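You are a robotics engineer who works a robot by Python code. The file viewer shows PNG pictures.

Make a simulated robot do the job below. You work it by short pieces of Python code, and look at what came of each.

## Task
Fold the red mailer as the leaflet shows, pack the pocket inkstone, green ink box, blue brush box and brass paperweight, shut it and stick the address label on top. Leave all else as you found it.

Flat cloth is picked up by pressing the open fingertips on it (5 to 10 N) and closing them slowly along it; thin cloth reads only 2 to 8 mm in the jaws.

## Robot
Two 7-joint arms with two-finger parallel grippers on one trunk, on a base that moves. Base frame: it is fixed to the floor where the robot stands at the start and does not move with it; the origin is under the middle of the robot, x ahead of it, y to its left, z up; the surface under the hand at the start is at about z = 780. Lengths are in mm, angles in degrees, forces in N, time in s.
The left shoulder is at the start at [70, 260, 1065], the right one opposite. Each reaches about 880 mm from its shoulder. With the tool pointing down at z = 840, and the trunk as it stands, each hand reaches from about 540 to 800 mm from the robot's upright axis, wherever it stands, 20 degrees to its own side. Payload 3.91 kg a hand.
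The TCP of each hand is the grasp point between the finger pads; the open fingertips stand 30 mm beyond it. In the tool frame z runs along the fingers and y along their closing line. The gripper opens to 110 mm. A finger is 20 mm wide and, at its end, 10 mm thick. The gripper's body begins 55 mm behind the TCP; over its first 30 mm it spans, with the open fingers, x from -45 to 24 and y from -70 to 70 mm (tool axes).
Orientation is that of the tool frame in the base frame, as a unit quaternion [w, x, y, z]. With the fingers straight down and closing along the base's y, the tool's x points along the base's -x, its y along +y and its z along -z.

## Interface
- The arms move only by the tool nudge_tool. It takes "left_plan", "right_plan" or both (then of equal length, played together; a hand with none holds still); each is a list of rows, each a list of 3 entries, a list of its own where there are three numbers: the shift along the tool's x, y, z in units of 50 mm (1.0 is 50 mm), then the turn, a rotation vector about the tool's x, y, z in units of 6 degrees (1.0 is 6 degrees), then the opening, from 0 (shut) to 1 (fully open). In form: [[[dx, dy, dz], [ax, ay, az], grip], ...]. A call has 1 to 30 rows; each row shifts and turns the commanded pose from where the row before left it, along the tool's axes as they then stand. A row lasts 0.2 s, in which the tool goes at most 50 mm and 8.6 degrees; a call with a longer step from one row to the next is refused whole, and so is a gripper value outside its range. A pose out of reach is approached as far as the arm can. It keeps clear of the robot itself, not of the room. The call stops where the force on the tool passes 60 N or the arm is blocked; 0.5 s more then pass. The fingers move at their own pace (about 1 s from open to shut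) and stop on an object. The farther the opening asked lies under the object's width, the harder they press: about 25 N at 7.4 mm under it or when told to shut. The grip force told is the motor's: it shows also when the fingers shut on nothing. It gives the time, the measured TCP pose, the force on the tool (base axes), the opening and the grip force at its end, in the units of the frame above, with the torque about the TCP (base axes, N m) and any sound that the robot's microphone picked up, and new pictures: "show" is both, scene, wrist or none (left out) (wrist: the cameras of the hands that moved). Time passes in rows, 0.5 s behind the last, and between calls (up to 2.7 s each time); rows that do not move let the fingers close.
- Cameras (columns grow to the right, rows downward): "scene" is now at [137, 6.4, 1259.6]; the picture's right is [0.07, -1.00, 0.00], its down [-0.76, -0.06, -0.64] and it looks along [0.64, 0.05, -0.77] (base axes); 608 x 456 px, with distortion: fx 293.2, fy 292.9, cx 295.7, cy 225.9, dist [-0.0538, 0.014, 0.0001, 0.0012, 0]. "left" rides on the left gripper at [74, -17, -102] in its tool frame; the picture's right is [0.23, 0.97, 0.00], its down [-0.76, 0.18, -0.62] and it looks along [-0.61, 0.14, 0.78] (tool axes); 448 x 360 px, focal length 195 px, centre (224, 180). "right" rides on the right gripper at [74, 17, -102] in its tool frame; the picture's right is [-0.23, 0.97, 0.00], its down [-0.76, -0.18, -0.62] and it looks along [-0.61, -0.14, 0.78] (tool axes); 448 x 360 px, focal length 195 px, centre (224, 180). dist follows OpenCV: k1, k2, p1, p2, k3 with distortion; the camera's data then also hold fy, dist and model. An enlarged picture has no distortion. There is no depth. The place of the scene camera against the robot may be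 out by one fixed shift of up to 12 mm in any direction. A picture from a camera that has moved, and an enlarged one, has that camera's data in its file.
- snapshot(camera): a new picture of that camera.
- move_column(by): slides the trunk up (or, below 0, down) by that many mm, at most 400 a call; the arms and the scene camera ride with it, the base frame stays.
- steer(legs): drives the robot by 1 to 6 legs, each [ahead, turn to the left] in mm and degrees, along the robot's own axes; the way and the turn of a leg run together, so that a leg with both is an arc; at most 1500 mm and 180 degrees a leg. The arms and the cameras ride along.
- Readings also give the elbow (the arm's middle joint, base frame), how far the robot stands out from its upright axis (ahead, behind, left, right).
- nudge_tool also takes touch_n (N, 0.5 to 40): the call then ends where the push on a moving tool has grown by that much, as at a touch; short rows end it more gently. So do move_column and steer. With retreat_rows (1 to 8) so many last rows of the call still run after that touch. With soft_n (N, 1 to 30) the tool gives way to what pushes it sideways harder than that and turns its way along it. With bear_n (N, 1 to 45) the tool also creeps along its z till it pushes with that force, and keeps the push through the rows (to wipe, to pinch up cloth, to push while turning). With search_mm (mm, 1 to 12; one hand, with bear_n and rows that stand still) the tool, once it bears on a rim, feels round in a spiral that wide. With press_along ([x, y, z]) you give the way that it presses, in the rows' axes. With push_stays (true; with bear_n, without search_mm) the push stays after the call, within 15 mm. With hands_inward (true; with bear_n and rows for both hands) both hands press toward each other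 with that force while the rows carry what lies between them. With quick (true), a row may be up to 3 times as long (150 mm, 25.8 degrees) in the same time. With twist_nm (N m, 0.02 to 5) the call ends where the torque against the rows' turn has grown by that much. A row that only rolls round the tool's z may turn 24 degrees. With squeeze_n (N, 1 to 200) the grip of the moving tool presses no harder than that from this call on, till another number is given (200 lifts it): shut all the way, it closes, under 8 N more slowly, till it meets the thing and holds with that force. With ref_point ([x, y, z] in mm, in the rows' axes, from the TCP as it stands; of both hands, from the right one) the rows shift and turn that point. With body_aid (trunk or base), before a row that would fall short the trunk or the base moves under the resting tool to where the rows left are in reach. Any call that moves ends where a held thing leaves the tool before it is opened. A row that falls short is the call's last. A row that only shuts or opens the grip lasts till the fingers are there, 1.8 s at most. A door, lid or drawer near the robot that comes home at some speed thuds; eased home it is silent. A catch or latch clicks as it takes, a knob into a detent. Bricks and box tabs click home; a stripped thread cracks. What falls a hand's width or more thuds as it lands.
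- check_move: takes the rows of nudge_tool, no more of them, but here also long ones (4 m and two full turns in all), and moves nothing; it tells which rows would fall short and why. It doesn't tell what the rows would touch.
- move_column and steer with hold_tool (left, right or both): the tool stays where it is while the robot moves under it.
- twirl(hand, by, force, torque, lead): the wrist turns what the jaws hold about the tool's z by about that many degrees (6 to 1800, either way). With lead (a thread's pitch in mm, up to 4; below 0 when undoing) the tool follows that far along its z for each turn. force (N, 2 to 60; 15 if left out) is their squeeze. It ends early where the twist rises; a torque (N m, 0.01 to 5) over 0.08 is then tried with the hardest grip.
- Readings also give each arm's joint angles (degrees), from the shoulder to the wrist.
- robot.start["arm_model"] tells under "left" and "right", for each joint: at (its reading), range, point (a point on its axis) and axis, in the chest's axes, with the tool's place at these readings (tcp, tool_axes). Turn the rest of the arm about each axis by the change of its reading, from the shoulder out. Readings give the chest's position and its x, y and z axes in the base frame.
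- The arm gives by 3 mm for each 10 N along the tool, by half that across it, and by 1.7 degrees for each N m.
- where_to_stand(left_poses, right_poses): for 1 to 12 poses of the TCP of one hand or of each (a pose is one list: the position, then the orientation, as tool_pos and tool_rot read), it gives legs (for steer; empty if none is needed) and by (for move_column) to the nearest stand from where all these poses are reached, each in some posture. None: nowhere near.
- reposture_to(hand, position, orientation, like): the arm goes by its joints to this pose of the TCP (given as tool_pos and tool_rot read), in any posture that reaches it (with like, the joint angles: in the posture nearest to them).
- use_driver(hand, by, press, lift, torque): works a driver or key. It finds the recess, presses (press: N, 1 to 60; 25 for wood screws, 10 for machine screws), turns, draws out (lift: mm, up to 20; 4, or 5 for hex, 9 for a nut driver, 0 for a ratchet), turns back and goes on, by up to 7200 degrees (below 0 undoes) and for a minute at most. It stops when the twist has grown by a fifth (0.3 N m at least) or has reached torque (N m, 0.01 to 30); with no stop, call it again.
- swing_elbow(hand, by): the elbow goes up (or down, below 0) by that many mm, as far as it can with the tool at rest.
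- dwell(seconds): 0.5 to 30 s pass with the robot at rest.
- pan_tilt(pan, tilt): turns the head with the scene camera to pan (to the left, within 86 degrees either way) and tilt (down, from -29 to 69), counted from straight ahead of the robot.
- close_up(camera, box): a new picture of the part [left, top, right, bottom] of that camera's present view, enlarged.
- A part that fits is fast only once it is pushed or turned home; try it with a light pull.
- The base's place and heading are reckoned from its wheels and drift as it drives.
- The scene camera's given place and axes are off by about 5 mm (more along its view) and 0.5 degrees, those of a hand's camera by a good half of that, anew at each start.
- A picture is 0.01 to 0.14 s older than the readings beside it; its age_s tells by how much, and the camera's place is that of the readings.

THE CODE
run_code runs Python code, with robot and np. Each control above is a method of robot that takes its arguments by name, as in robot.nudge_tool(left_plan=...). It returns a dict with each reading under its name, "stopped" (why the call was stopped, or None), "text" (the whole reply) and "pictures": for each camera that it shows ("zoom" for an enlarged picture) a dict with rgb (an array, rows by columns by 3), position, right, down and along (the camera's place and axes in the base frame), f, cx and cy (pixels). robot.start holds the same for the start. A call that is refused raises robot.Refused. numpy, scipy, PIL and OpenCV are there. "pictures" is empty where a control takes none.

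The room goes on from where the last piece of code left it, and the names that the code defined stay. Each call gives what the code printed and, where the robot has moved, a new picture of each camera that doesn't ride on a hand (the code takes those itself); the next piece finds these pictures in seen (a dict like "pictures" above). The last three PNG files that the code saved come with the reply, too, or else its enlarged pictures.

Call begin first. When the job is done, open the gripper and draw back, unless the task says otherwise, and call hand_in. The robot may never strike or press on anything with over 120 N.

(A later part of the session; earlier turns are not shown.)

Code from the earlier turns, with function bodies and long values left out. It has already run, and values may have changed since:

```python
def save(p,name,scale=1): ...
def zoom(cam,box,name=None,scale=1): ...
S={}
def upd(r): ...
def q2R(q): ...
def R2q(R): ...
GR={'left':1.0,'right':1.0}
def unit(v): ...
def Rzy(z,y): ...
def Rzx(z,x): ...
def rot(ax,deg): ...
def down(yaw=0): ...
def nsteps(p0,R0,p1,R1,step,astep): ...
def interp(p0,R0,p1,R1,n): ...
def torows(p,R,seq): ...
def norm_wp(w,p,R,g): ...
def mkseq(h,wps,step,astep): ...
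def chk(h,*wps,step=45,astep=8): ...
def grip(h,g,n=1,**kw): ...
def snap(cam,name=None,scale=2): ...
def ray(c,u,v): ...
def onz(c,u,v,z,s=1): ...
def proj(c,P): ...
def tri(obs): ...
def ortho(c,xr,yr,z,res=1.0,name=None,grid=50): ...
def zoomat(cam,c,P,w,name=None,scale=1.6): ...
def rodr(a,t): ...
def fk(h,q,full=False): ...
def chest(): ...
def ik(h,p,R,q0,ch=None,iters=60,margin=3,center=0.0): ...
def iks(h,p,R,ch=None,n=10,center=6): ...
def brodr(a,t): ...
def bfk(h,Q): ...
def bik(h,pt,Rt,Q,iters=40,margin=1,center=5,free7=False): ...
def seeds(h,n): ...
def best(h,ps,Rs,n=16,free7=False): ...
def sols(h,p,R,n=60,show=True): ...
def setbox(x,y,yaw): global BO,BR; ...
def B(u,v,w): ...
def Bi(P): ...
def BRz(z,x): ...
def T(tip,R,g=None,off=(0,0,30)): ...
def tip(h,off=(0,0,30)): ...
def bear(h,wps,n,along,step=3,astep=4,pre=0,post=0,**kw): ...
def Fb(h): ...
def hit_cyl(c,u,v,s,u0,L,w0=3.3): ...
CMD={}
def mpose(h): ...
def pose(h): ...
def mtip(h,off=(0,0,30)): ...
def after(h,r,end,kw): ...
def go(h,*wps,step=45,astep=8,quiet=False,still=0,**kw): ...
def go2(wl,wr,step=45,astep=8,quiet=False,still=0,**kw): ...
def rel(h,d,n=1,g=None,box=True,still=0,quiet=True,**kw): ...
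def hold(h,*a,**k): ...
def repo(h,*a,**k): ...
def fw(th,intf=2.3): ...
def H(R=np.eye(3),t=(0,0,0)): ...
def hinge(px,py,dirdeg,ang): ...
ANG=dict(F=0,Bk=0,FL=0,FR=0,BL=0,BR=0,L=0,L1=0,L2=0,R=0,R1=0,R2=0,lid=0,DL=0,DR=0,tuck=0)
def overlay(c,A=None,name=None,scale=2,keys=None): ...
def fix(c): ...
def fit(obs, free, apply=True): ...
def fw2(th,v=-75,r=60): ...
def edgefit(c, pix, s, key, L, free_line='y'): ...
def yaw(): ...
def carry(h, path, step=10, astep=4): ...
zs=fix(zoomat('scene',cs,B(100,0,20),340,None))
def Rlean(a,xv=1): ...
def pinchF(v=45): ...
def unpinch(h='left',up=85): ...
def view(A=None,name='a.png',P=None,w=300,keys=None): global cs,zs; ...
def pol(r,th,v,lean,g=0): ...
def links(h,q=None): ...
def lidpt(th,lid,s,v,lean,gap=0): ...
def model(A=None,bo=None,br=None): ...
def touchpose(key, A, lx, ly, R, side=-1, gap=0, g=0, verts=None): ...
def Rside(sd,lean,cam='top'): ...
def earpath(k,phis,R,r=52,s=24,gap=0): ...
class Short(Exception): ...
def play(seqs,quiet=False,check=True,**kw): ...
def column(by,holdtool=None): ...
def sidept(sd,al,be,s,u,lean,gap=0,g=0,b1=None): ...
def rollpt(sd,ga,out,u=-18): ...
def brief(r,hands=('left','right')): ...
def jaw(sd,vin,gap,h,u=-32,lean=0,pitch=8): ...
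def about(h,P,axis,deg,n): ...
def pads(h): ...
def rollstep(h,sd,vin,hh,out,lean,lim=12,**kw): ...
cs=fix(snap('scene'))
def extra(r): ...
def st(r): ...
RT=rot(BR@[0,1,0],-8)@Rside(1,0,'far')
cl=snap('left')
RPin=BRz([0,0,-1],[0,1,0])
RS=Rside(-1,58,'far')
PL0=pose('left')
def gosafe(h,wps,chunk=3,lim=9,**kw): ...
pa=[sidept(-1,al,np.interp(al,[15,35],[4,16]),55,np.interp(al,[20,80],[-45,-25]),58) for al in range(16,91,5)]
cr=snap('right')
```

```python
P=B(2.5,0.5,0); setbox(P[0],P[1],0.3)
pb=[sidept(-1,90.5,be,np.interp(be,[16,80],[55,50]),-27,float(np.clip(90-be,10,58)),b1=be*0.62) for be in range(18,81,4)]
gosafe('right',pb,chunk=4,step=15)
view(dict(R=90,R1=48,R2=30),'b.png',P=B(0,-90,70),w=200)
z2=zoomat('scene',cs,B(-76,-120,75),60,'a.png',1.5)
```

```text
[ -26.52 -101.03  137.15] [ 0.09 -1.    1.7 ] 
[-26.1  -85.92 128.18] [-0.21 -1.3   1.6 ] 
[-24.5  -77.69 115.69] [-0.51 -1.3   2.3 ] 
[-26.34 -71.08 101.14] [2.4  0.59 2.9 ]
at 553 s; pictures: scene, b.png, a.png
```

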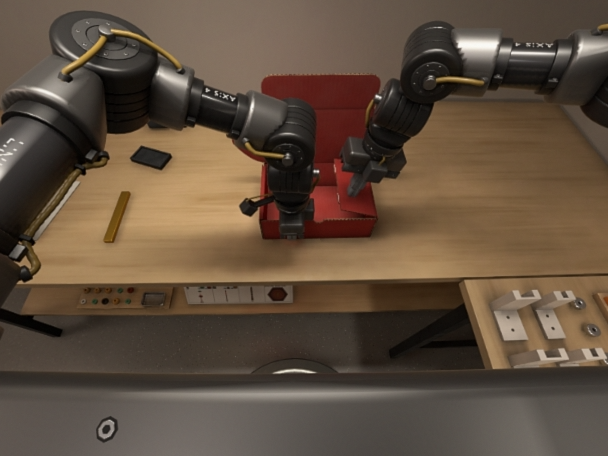

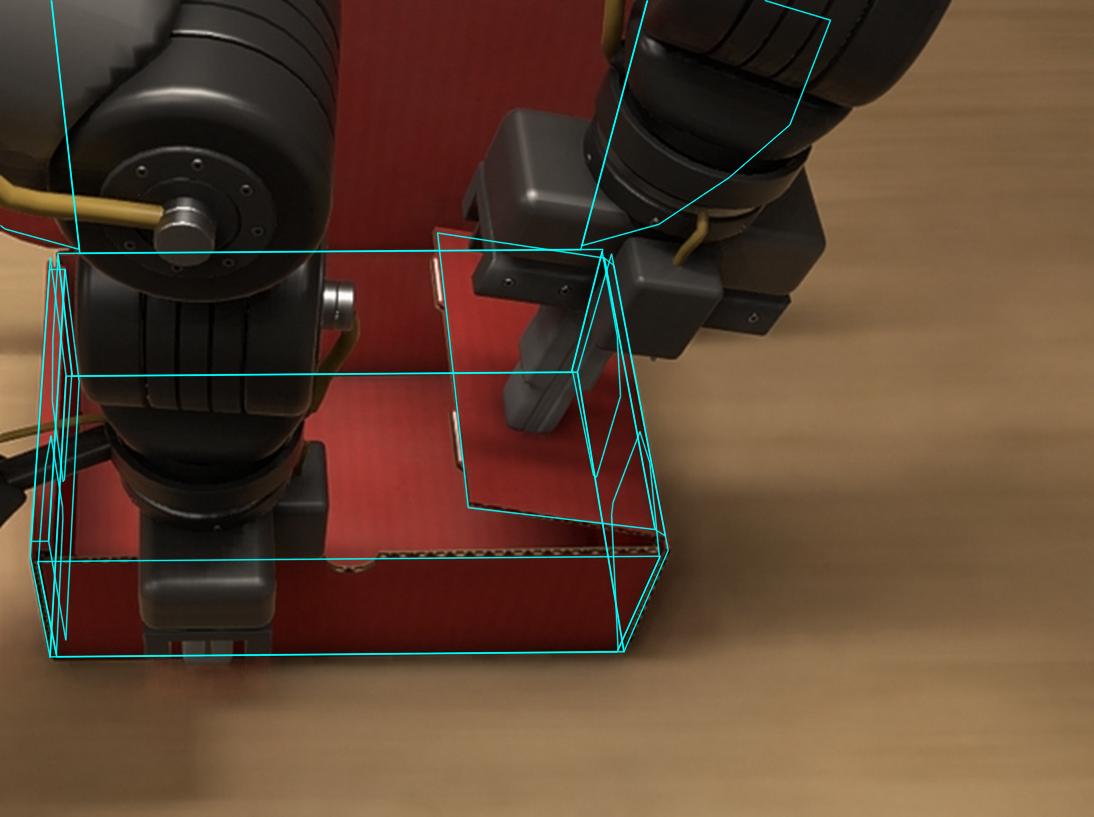

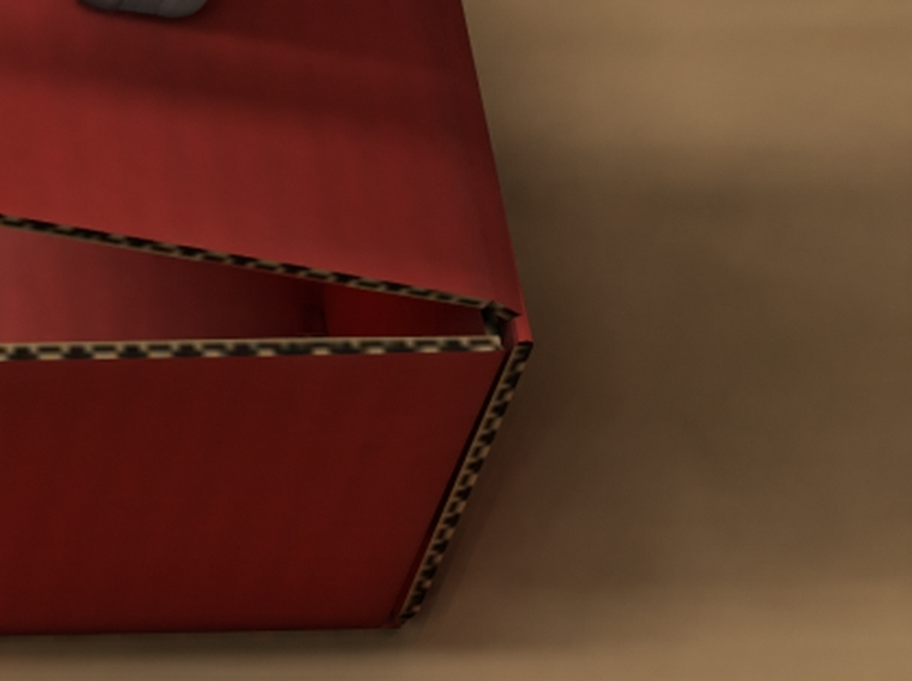

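```python
def jaw(sd,vin,gap,h,u=-27,lean=0,pitch=5):
    R=rot(BR@[0,1,0],-pitch)@Rside(sd,lean,'far'); s=-np.sign((BR.T@R)[1,1])*sd
    return T(B(u,sd*vin,h),R,gap/110,(0,s*gap/2,30))
go('right',jaw(-1,72,0,99,lean=8),still=1,quiet=True)
go('right',*[jaw(-1,73,gp,98.5,lean=np.interp(gp,[0,30],[6,2])) for gp in (8,16,24,32,40,48,56,64)],still=3); print(pads('right'))
ok=True
for vin,hh,out,lean in[(73,93,137,8),(73,90,135,13),(73,88,129,13),(73,84,128,12),(73,79,128,9),(73.5,73,128,6),(75,67,128,3),(77,61,128,0)]:
    if not rollstep('right',-1,vin,hh,out,lean,lim=10): ok=False;break
view(dict(R=90,R1=80,R2=38),'b.png',P=B(0,-90,70),w=200)
z2=zoomat('scene',cs,B(-76,-120,75),60,'a.png',1.5)
```

```text
t=556 right tipB=[ -24.9 -104.6   97.9] zB=[ 0.09  0.04 -1.  ] FB=[2.  0.6 1.9] gap=64.1 gf=0 J=[  98   24 -108  105  -71   -2  -10]
(array([ -24.93, -136.68,   96.79]), array([-24.95, -72.62,  99.09]))
[ -25.87 -135.94   83.21] [-26.44 -72.44  92.  ] F [-0.8  0.1  1.4] gf 0.4 
[ -24.41 -135.55   75.84] [-25.45 -73.11  90.31] F [-1.    0.21  0.9 ] gf 0.0 
[ -24.34 -129.2    76.15] [-25.29 -72.34  89.44] F [-0.4  0.   1. ] gf 0.3 
[ -26.24 -128.72   72.8 ] [-27.17 -73.37  84.58] F [0.91 1.1  2.  ] gf 1.2 
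[ -26.5  -128.7    70.03] [-27.29 -72.99  78.76] F [1.11 1.59 2.1 ] gf 0.5 
[ -26.95 -127.64   67.33] [-27.68 -73.3   72.63] F [1.3  0.69 2.6 ] gf 0.4 
[ -26.68 -127.74   64.4 ] [-27.05 -74.8   66.92] F [-0.3  0.1  1. ] gf 0.5 
[ -27.28 -127.35   62.01] [-27.12 -75.85  62.21] F [-0.6  0.   1.8] gf 1.7
at 564 s; pictures: scene, b.png, a.png
```

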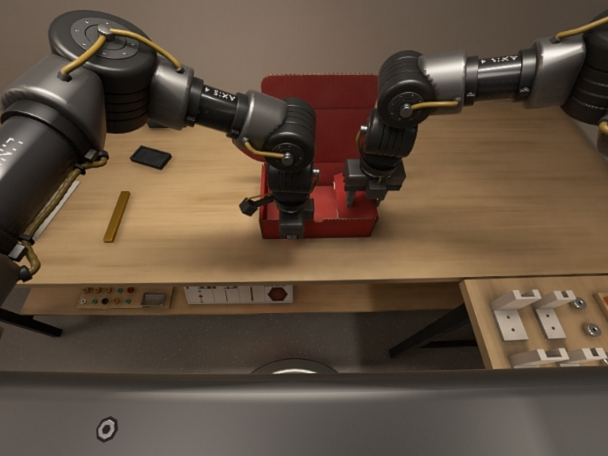

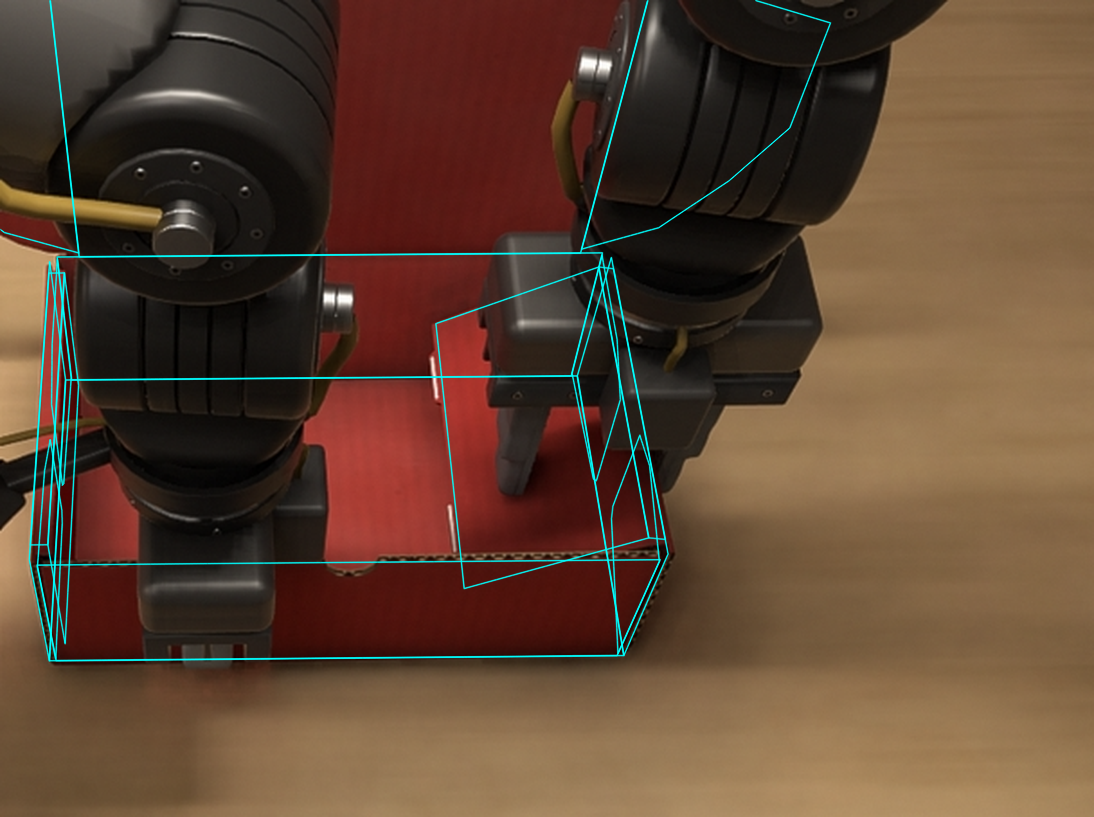

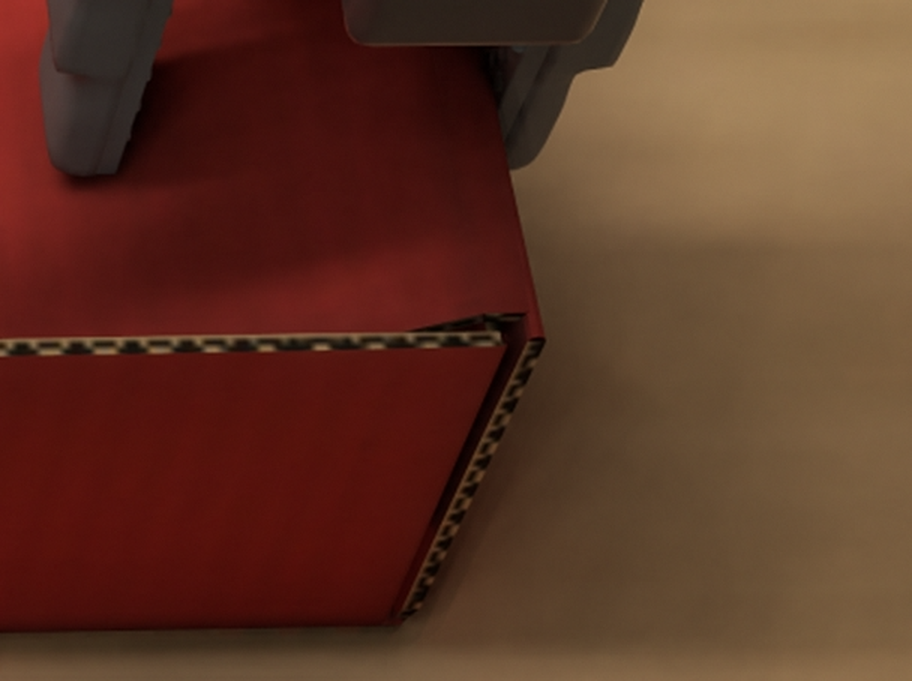

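```python
for vin,hh,out,lean in[(80,54,126.5,0),(85,46,126.5,0),(90,39,126.5,0),(95,33,126.5,0),(100,28,127,0),(104,25,127,0),(108,23,127.5,0)]:
    if not rollstep('right',-1,vin,hh,out,lean) or S['right_gripper_force']>14: break
cs=fix(snap('scene')); z2=zoomat('scene',cs,B(-50,-110,55),90,'a.png',1.5)
cr=snap('right','b.png')
```

```text
[ -26.53 -126.48   53.76] [-26.56 -79.88  53.66] F [-0.4  0.7  2.6] gf 0.7 
[ -27.95 -126.87   45.16] [-27.97 -85.07  45.06] F [-1.09  1.71  1.7 ] gf 0.6 
[ -27.51 -125.55   39.43] [-27.39 -91.05  39.22] F [ 0.3 -0.3  3.8] gf 1.8 
[ -29.02 -127.67   33.08] [-29.04 -96.77  32.95] F [-1.09  2.71  0.9 ] gf 0.9 
[ -27.82 -126.41   28.82] [-27.73 -98.81  28.82] F [-0.29  2.7   3.2 ] gf 1.5 
[ -27.89 -125.78   28.35] [-27.86 -99.68  28.5 ] F [-0.37  6.1   9.7 ] gf 9.5 
[ -27.85 -125.75   27.27] [ -27.79 -101.16   27.8 ] F [-0.16  8.   14.2 ] gf 15.7
at 570 s; pictures: scene, a.png, b.png
```

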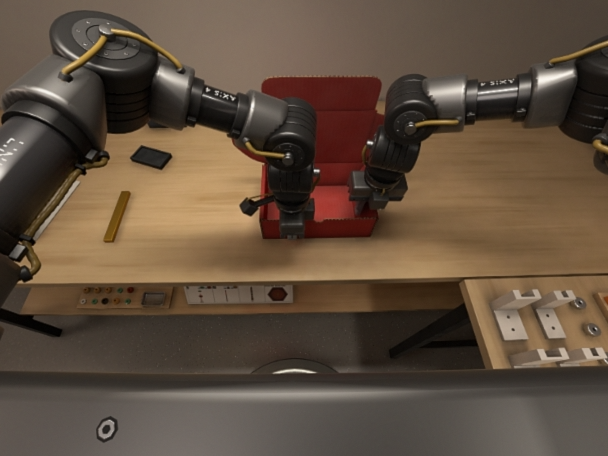

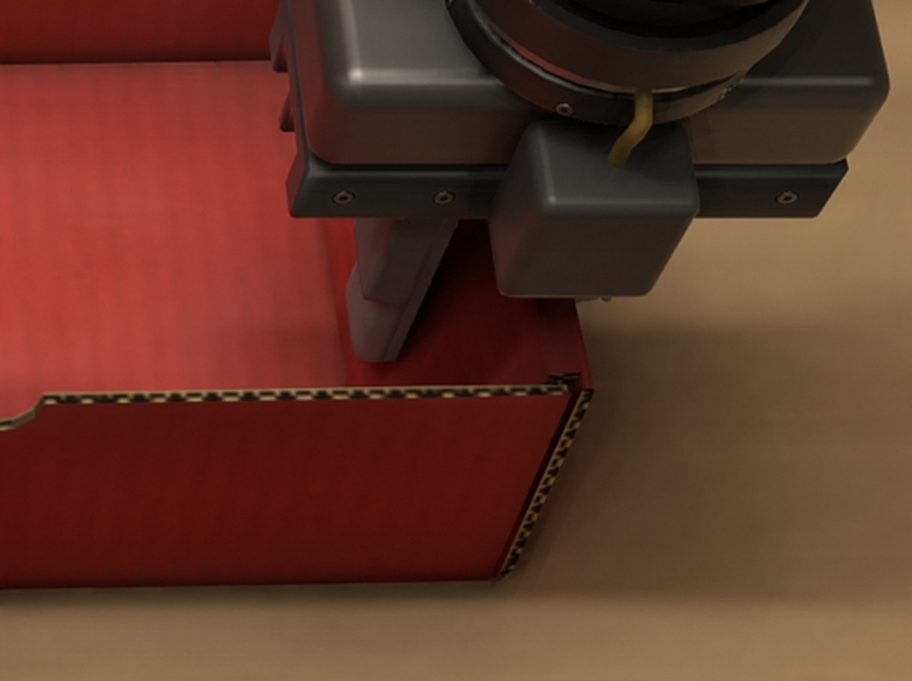

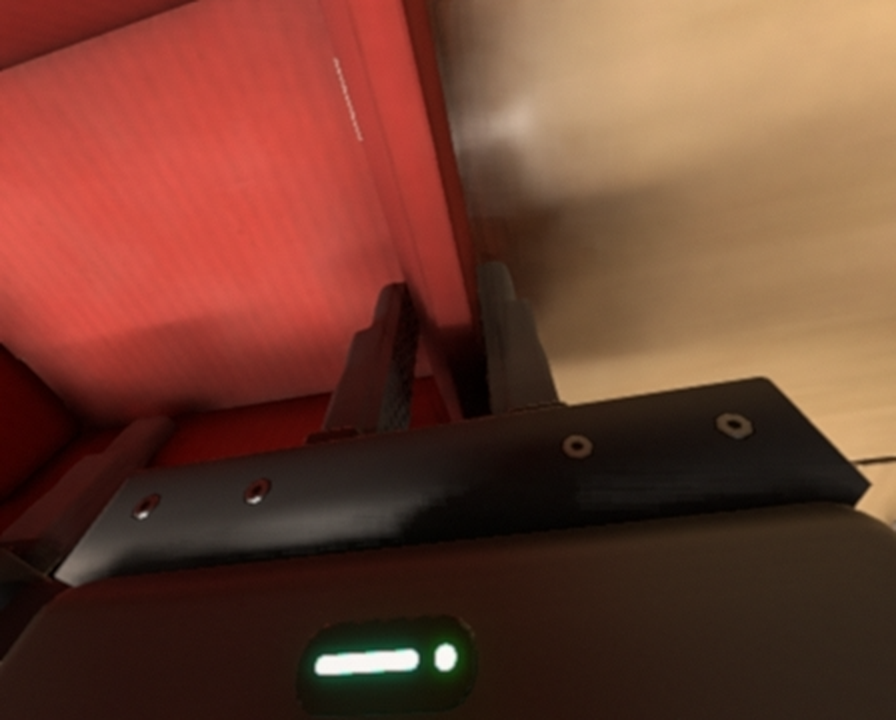

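```python
import inspect
print(pads('right')); print(Bi(mtip('right')), Bi(mtip('left')))
print(GR, ANG)
c=snap('scene','s.png')
zoomat('scene',c,B(0,-110,40),130,'z.png',1.8)
```

```text
(array([ -27.85, -125.75,   27.27]), array([ -27.79, -101.16,   27.8 ]))
[ -27.82 -113.46   27.53] [-80.58  59.09  13.7 ]
{'left': 0, 'right': np.float64(0.17727272727272728)} {'F': np.float64(88.53600402956742), 'Bk': np.float64(86.34743447209094), 'FL': 90, 'FR': 85, 'BL': 90, 'BR': 90, 'L': 90, 'L1': 90, 'L2': 90, 'R': 0, 'R1': 0, 'R2': 0, 'lid': np.float64(3.6398656768194715), 'DL': 0, 'DR': 0, 'tuck': 0}
at 570 s; pictures: s.png, z.png
```

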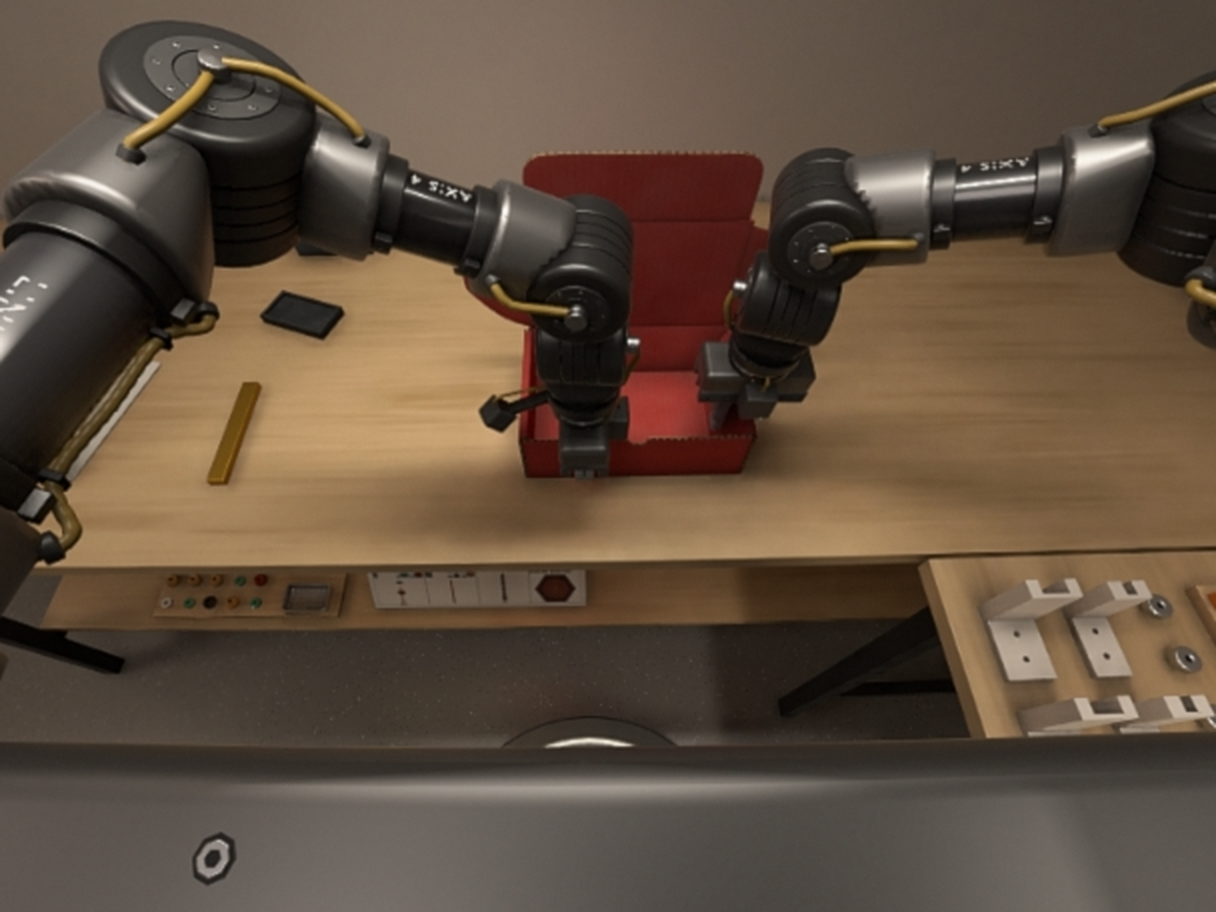

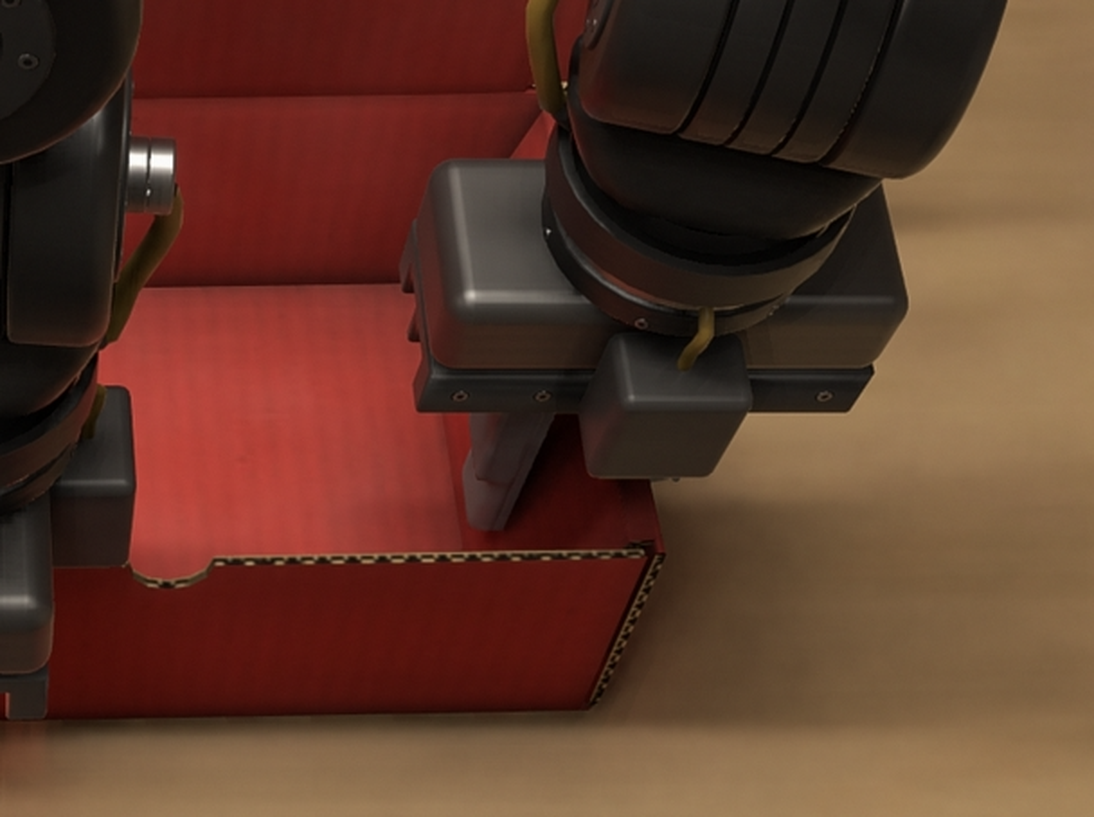

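```python
def rep():
    p=pads('right'); print('pads',np.round(p[0],1),np.round(p[1],1),'F',np.round(Fb('right'),1),'L',np.round(Fb('left'),1), {k:S['right'][k] for k in S['right'] if 'grip' in k or 'open' in k} if isinstance(S.get('right'),dict) else '')
print(list(S.keys()) if isinstance(S,dict) else type(S))
print(Bi(CMD['right'][0]+CMD['right'][1]@np.array([0,0,30])))
r=rel('right',(0,0,4),1,still=2); rep(); print(extra(r))
r=rel('right',(0,0,3),1,still=2); rep(); print(extra(r))
print(r['text'][:1500])
snap('right','r.png')
```

```text
['stopped', 't', 'left_tool_pos', 'left_tool_rot', 'left_wrist_force', 'left_moment', 'left_finger_gap', 'left_gripper_force', 'left_joint angles', 'left_elbow', 'right_tool_pos', 'right_tool_rot', 'right_wrist_force', 'right_moment', 'right_finger_gap', 'right_gripper_force', 'right_joint angles', 'right_elbow', 'trunk travel left (down, up)', 'robot x, y, heading', 'stands out', 'chest position', 'chest axes', 'head pan, tilt', 'arm_model', 'right hand out of reach, approached as far as the arm can', "right joints allow a turn about the tool's z of", 'left hand out of reach, approached as far as the arm can', "left joints allow a turn about the tool's z of", 'left_mean force', 'right_mean force', 'stopped in row 6 (left hand)', 'stopped in row 8 (right hand)', 'left_still pressing with', 'stopped in row 5 (right hand)', 'stopped in row 6 (right hand)', 'stopped in row 7 (right hand)', 'stopped in row 9 (right hand)', 'right_still pressing with', 'stops so far', 'stopped in row 7 (left hand)', 'stopped in row 10 (left hand)', 'stopped in row 3 (left hand)', 'heard']
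[ -27.   -117.75   23.  ]
pads [ -27.2 -126.4   28.8] [ -27.1 -101.8   29.3] F [-1.2  8.1  4.9] L [ 1.7 -2.2 11.1] 

pads [ -28.4 -127.    29.6] [ -28.4 -103.2   30. ] F [-2.1  6.2 -0.8] L [-0.1 -2.9 11.8] 

t: 571.9
left_tool_pos: [463.2, -238.6, 824.8]
left_tool_rot: [0.004, 0.706, 0.708, 0.004]
left_wrist_force: [-0.1, -2.9, 11.8]
left_mean force: [1.2, -3.19, 10.83]
left_still pressing with: 12
left_moment: [0.06, -0.1, 0.07]
left_finger_gap: 2.7
left_gripper_force: 25.4
left_joint angles: [91.4, -3.4, -116.7, 91.4, -63.4, 0.2, 95.2]
left_elbow: [449.6, -29.1, 1194.7]
right_tool_pos: [514.8, -411.3, 839.7]
right_tool_rot: [-0.008, 0.999, 0.001, 0.045]
right_wrist_force: [-2.1, 6.2, -0.8]
right_mean force: [-1.68, 5.64, -0.46]
right_moment: [0.53, 0.04, -0.04]
right_finger_gap: 23.8
right_gripper_force: 13.7
right_joint angles: [90.4, 23.3, -111.8, 100.8, -66.6, -8.4, -13.8]
right_elbow: [427.2, -624.6, 1189.6]
right joints allow a turn about the tool's z of: [190.0, -170.0]
trunk travel left (down, up): [-709.0, 231.0]
robot x, y, heading: [-0.3, -235.8, -0.0]
stands out: [606.0, 284.0, 323.0, 456.0]
chest position: [-1.6, -239.0, 1199.5]
chest axes: [[1.0, -0.0049, 0.0008], [0.0049, 1.0, -0.0001], [-0.0008, 0.0001, 1.0]]
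head pan, tilt: [0.0, 58.0]
stops so far: 1, the hardest at 61 N
at 572 s; pictures: scene, r.png
```

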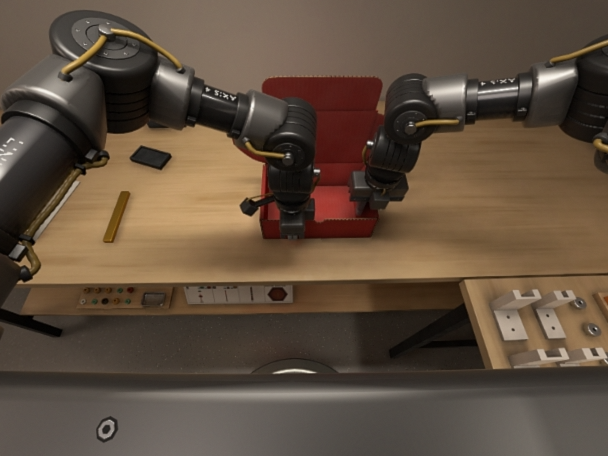

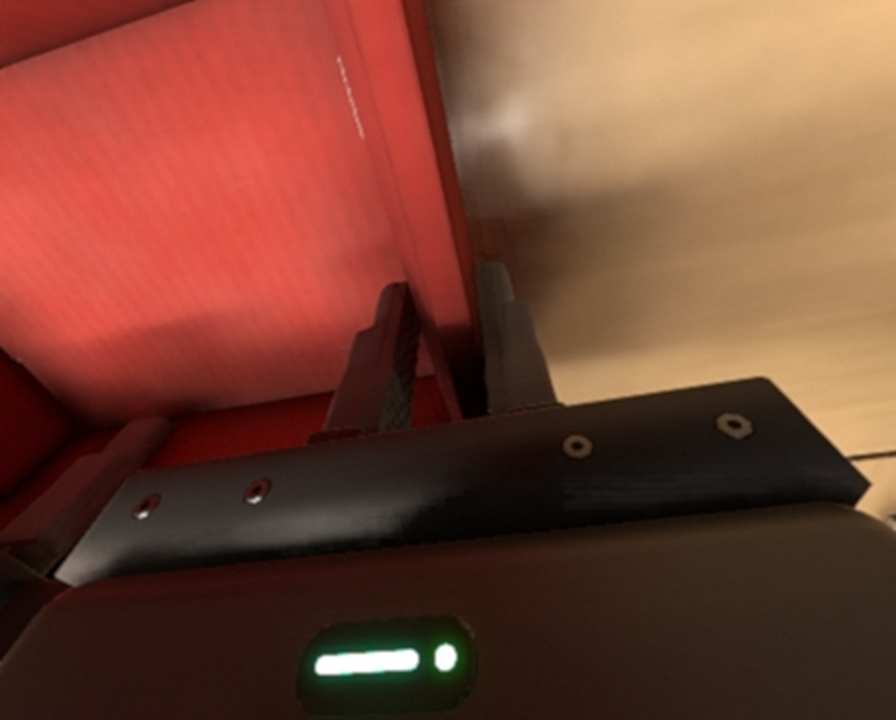

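```python
def rep():
    p=pads('right'); print('pads',np.round(p[0],1),np.round(p[1],1),'F',np.round(Fb('right'),1),'gF',S['right_gripper_force'],'L',np.round(Fb('left'),1))
for gap,hh in ((16,32),(12.7,33.5)):
    r=go('right',jaw(-1,127.5-gap,gap,hh),still=3,quiet=True); rep(); print(extra(r))
snap('right','r.png')
```

```text
pads [ -28.6 -128.1   30.3] [ -28.6 -107.7   30.6] F [-1.8  7.  -2.2] gF 14.6 L [ 0.4 -4.4 11. ]

pads [ -27.6 -128.7   31.5] [ -27.6 -111.7   31.7] F [-1.2  6.3 -3. ] gF 14.2 L [ 0.8 -4.4 11.8]
at 574 s; pictures: scene, r.png
```

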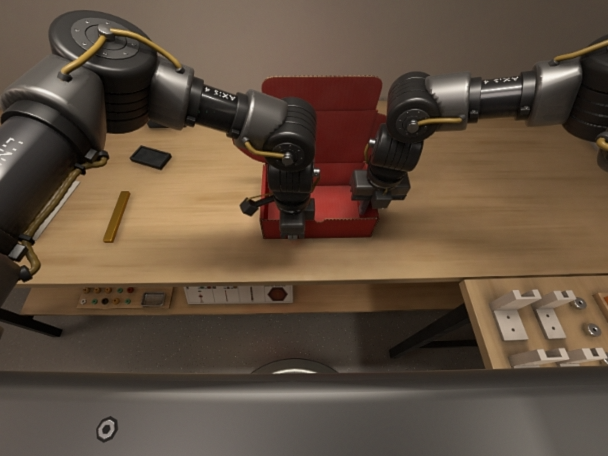

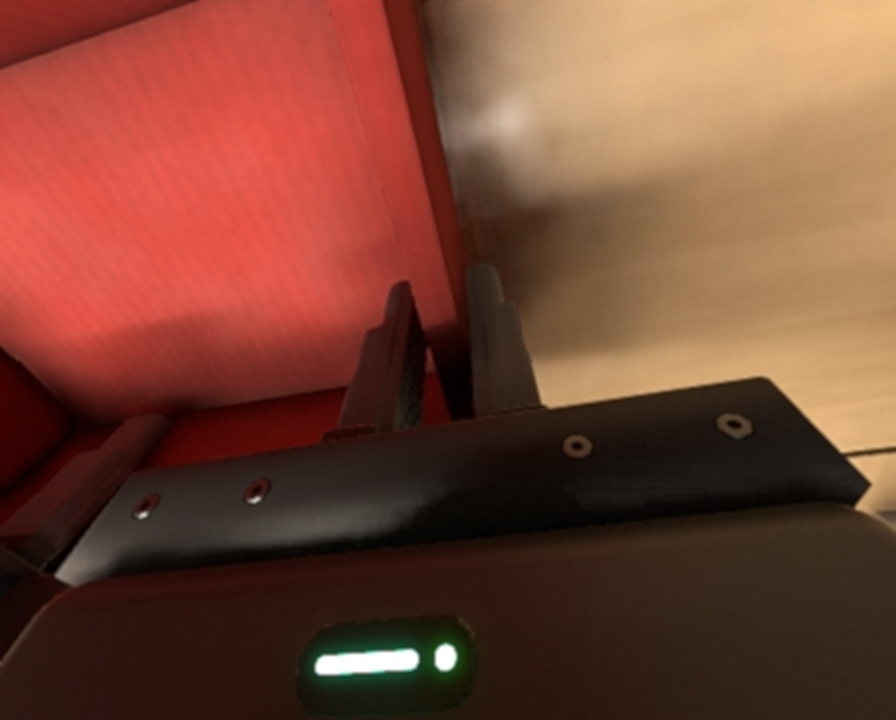

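```python
for gap,hh in ((9.5,33.0),(6.3,32.0)):
    r=go('right',jaw(-1,126.5-gap-(1 if gap<7 else 0),gap,hh),still=3,quiet=True); rep(); print(extra(r))
snap('right','r.png')
zoomat('scene',c,B(0,-110,40),130,'z.png',1.8)
```

```text
pads [ -27.5 -127.5   32.3] [ -27.5 -115.2   32.4] F [-1.1  2.6  0.2] gF 8.3 L [-0.  -3.1 11.9]

pads [ -27.9 -127.1   31.8] [ -27.9 -116.6   31.9] F [-1.5  3.5  3.9] gF 13.1 L [ 1.8 -4.2 11.3]
at 576 s; pictures: scene, r.png, z.png
```

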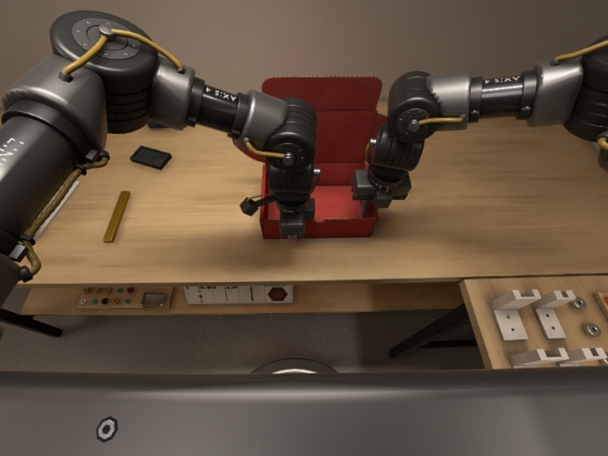

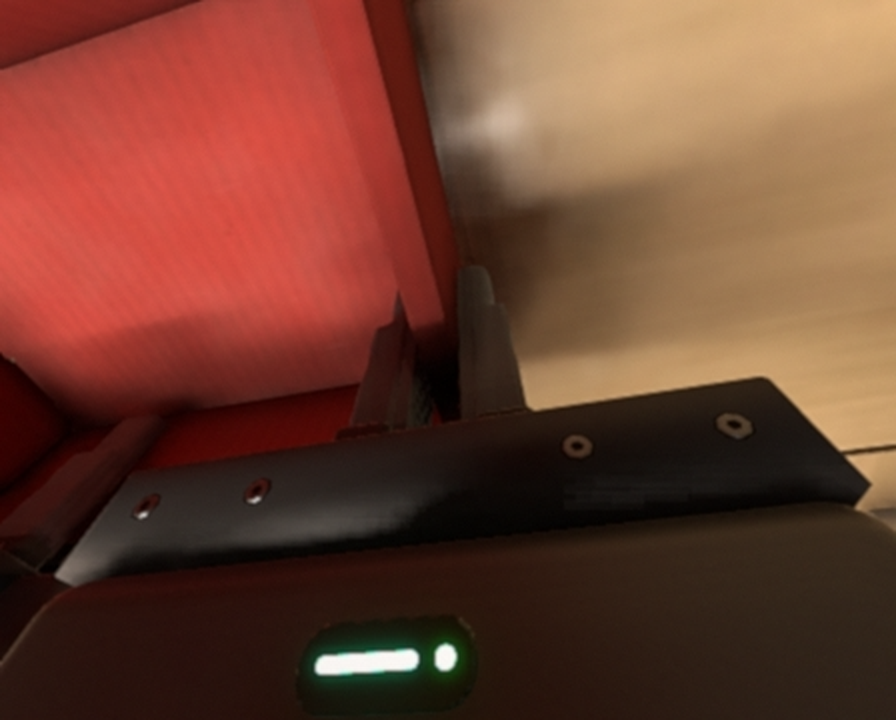

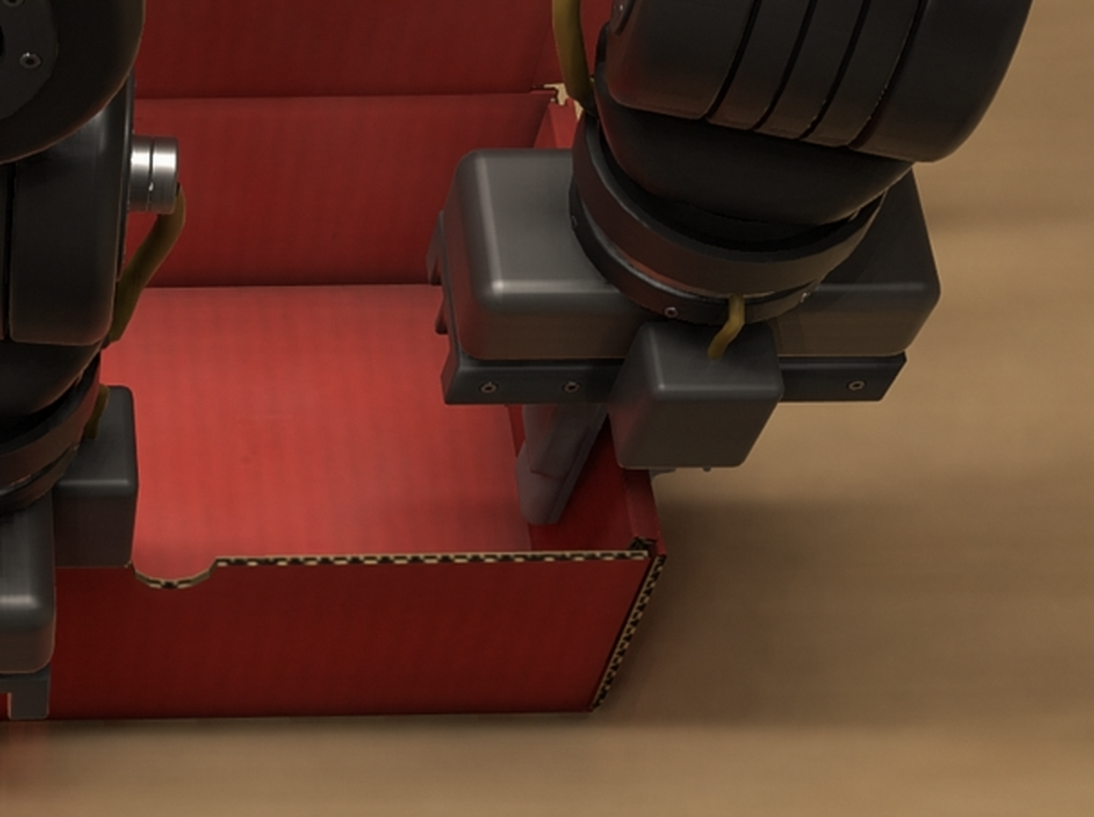

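```python
for i in range(4):
    r=rel('right',(0,0,-3),1,still=2); rep(); print(extra(r))
    if abs(Fb('right')[2])>26: break
snap('right','r.png')
zoomat('scene',c,B(0,-110,40),130,'z.png',1.8)
```

```text
pads [ -27.9 -127.2   31.8] [ -27.9 -116.7   31.8] F [-2.4  0.   8.4] gF 13.2 L [ 2.6 -3.1 11.6]

pads [ -27.8 -127.    31.5] [ -27.8 -116.5   31.5] F [-1.6 -0.7 15.2] gF 13.6 L [ 4.2 -4.  11. ]

pads [ -27.3 -128.4   29.8] [ -27.2 -117.9   29.9] F [-0.7  1.8 14.5] gF 13.2 L [ 2.6 -4.3 10.4]

pads [ -27.1 -128.3   25.6] [ -27.1 -117.8   25.7] F [-1.3  0.6 15.6] gF 12.8 L [ 4.4 -4.6 10.8]
at 579 s; pictures: scene, r.png, z.png
```

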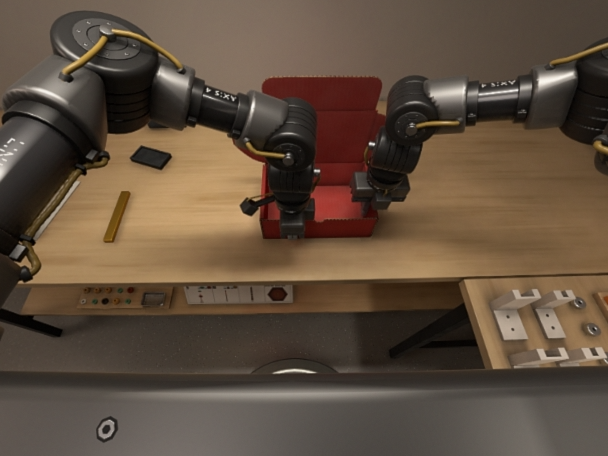

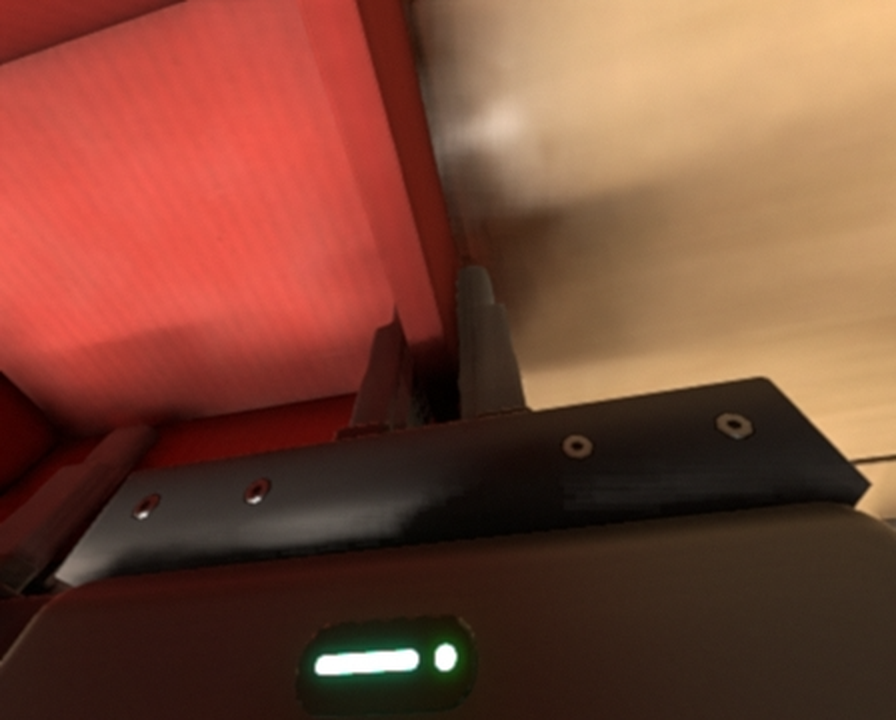

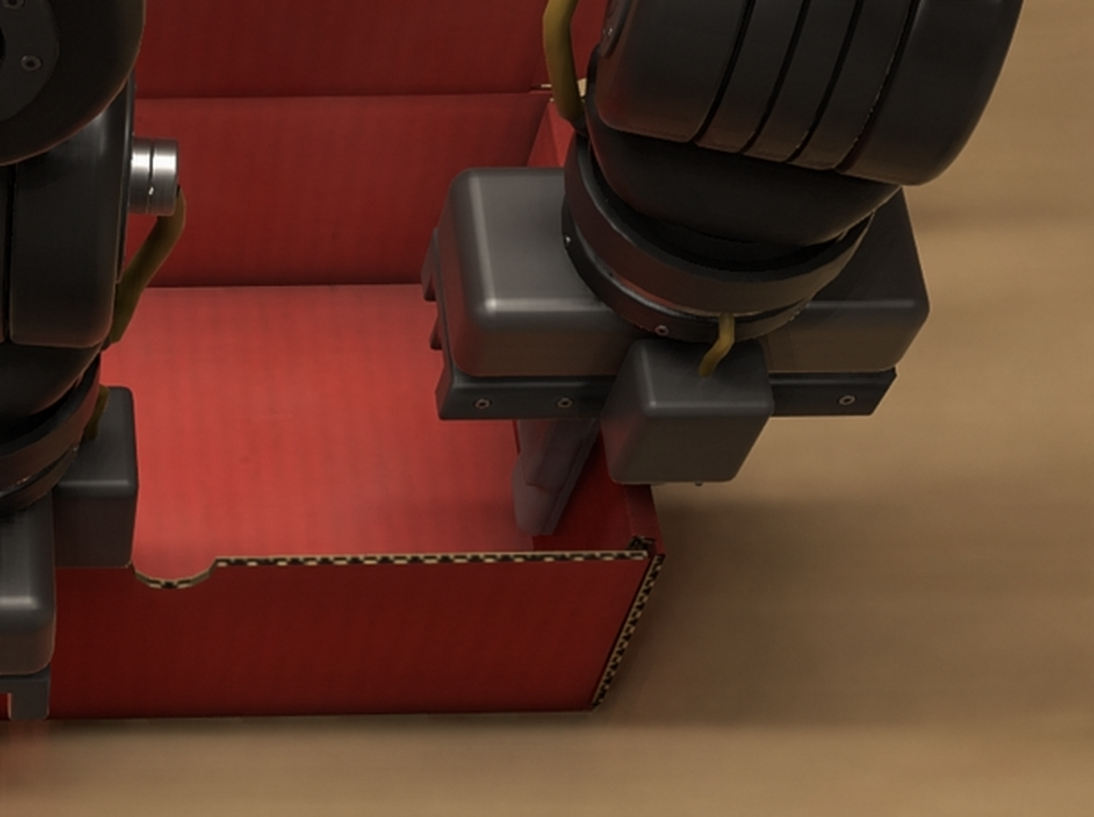

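```python
cl=snap('left','l.png')
print(proj(cl,B(0,-118,3)), proj(cl,B(45,-118,3)), proj(cl,B(-45,-118,3)))
z=zoomat('left',cl,B(20,-118,20),70,'z.png',2.0)
```

```text
[[251.43 262.23]] [[280.72 265.44]] [[220.66 258.87]]
at 579 s; pictures: l.png, z.png
```

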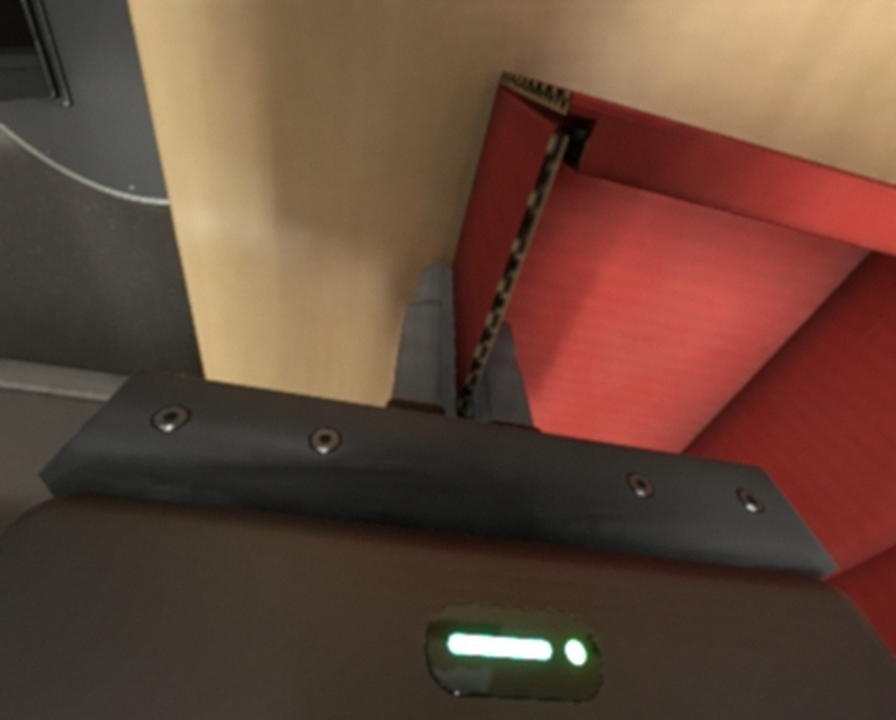

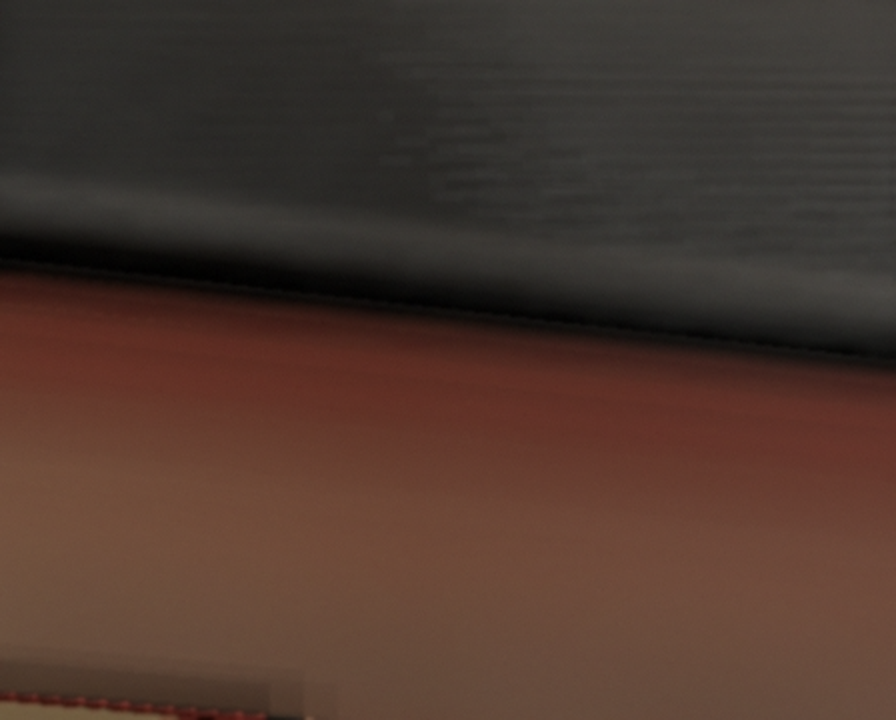

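```python
c=snap('scene','s.png')
z1=zoomat('scene',c,B(-78,-122,75),30,'z1.png',1.5)
z2=zoomat('scene',c,B(78,-122,80),30,'z2.png',1.5)
z3=zoomat('scene',c,B(-78,122,75),30,'z3.png',1.5)
```

```text
at 579 s; pictures: z1.png, z2.png, z3.png
```

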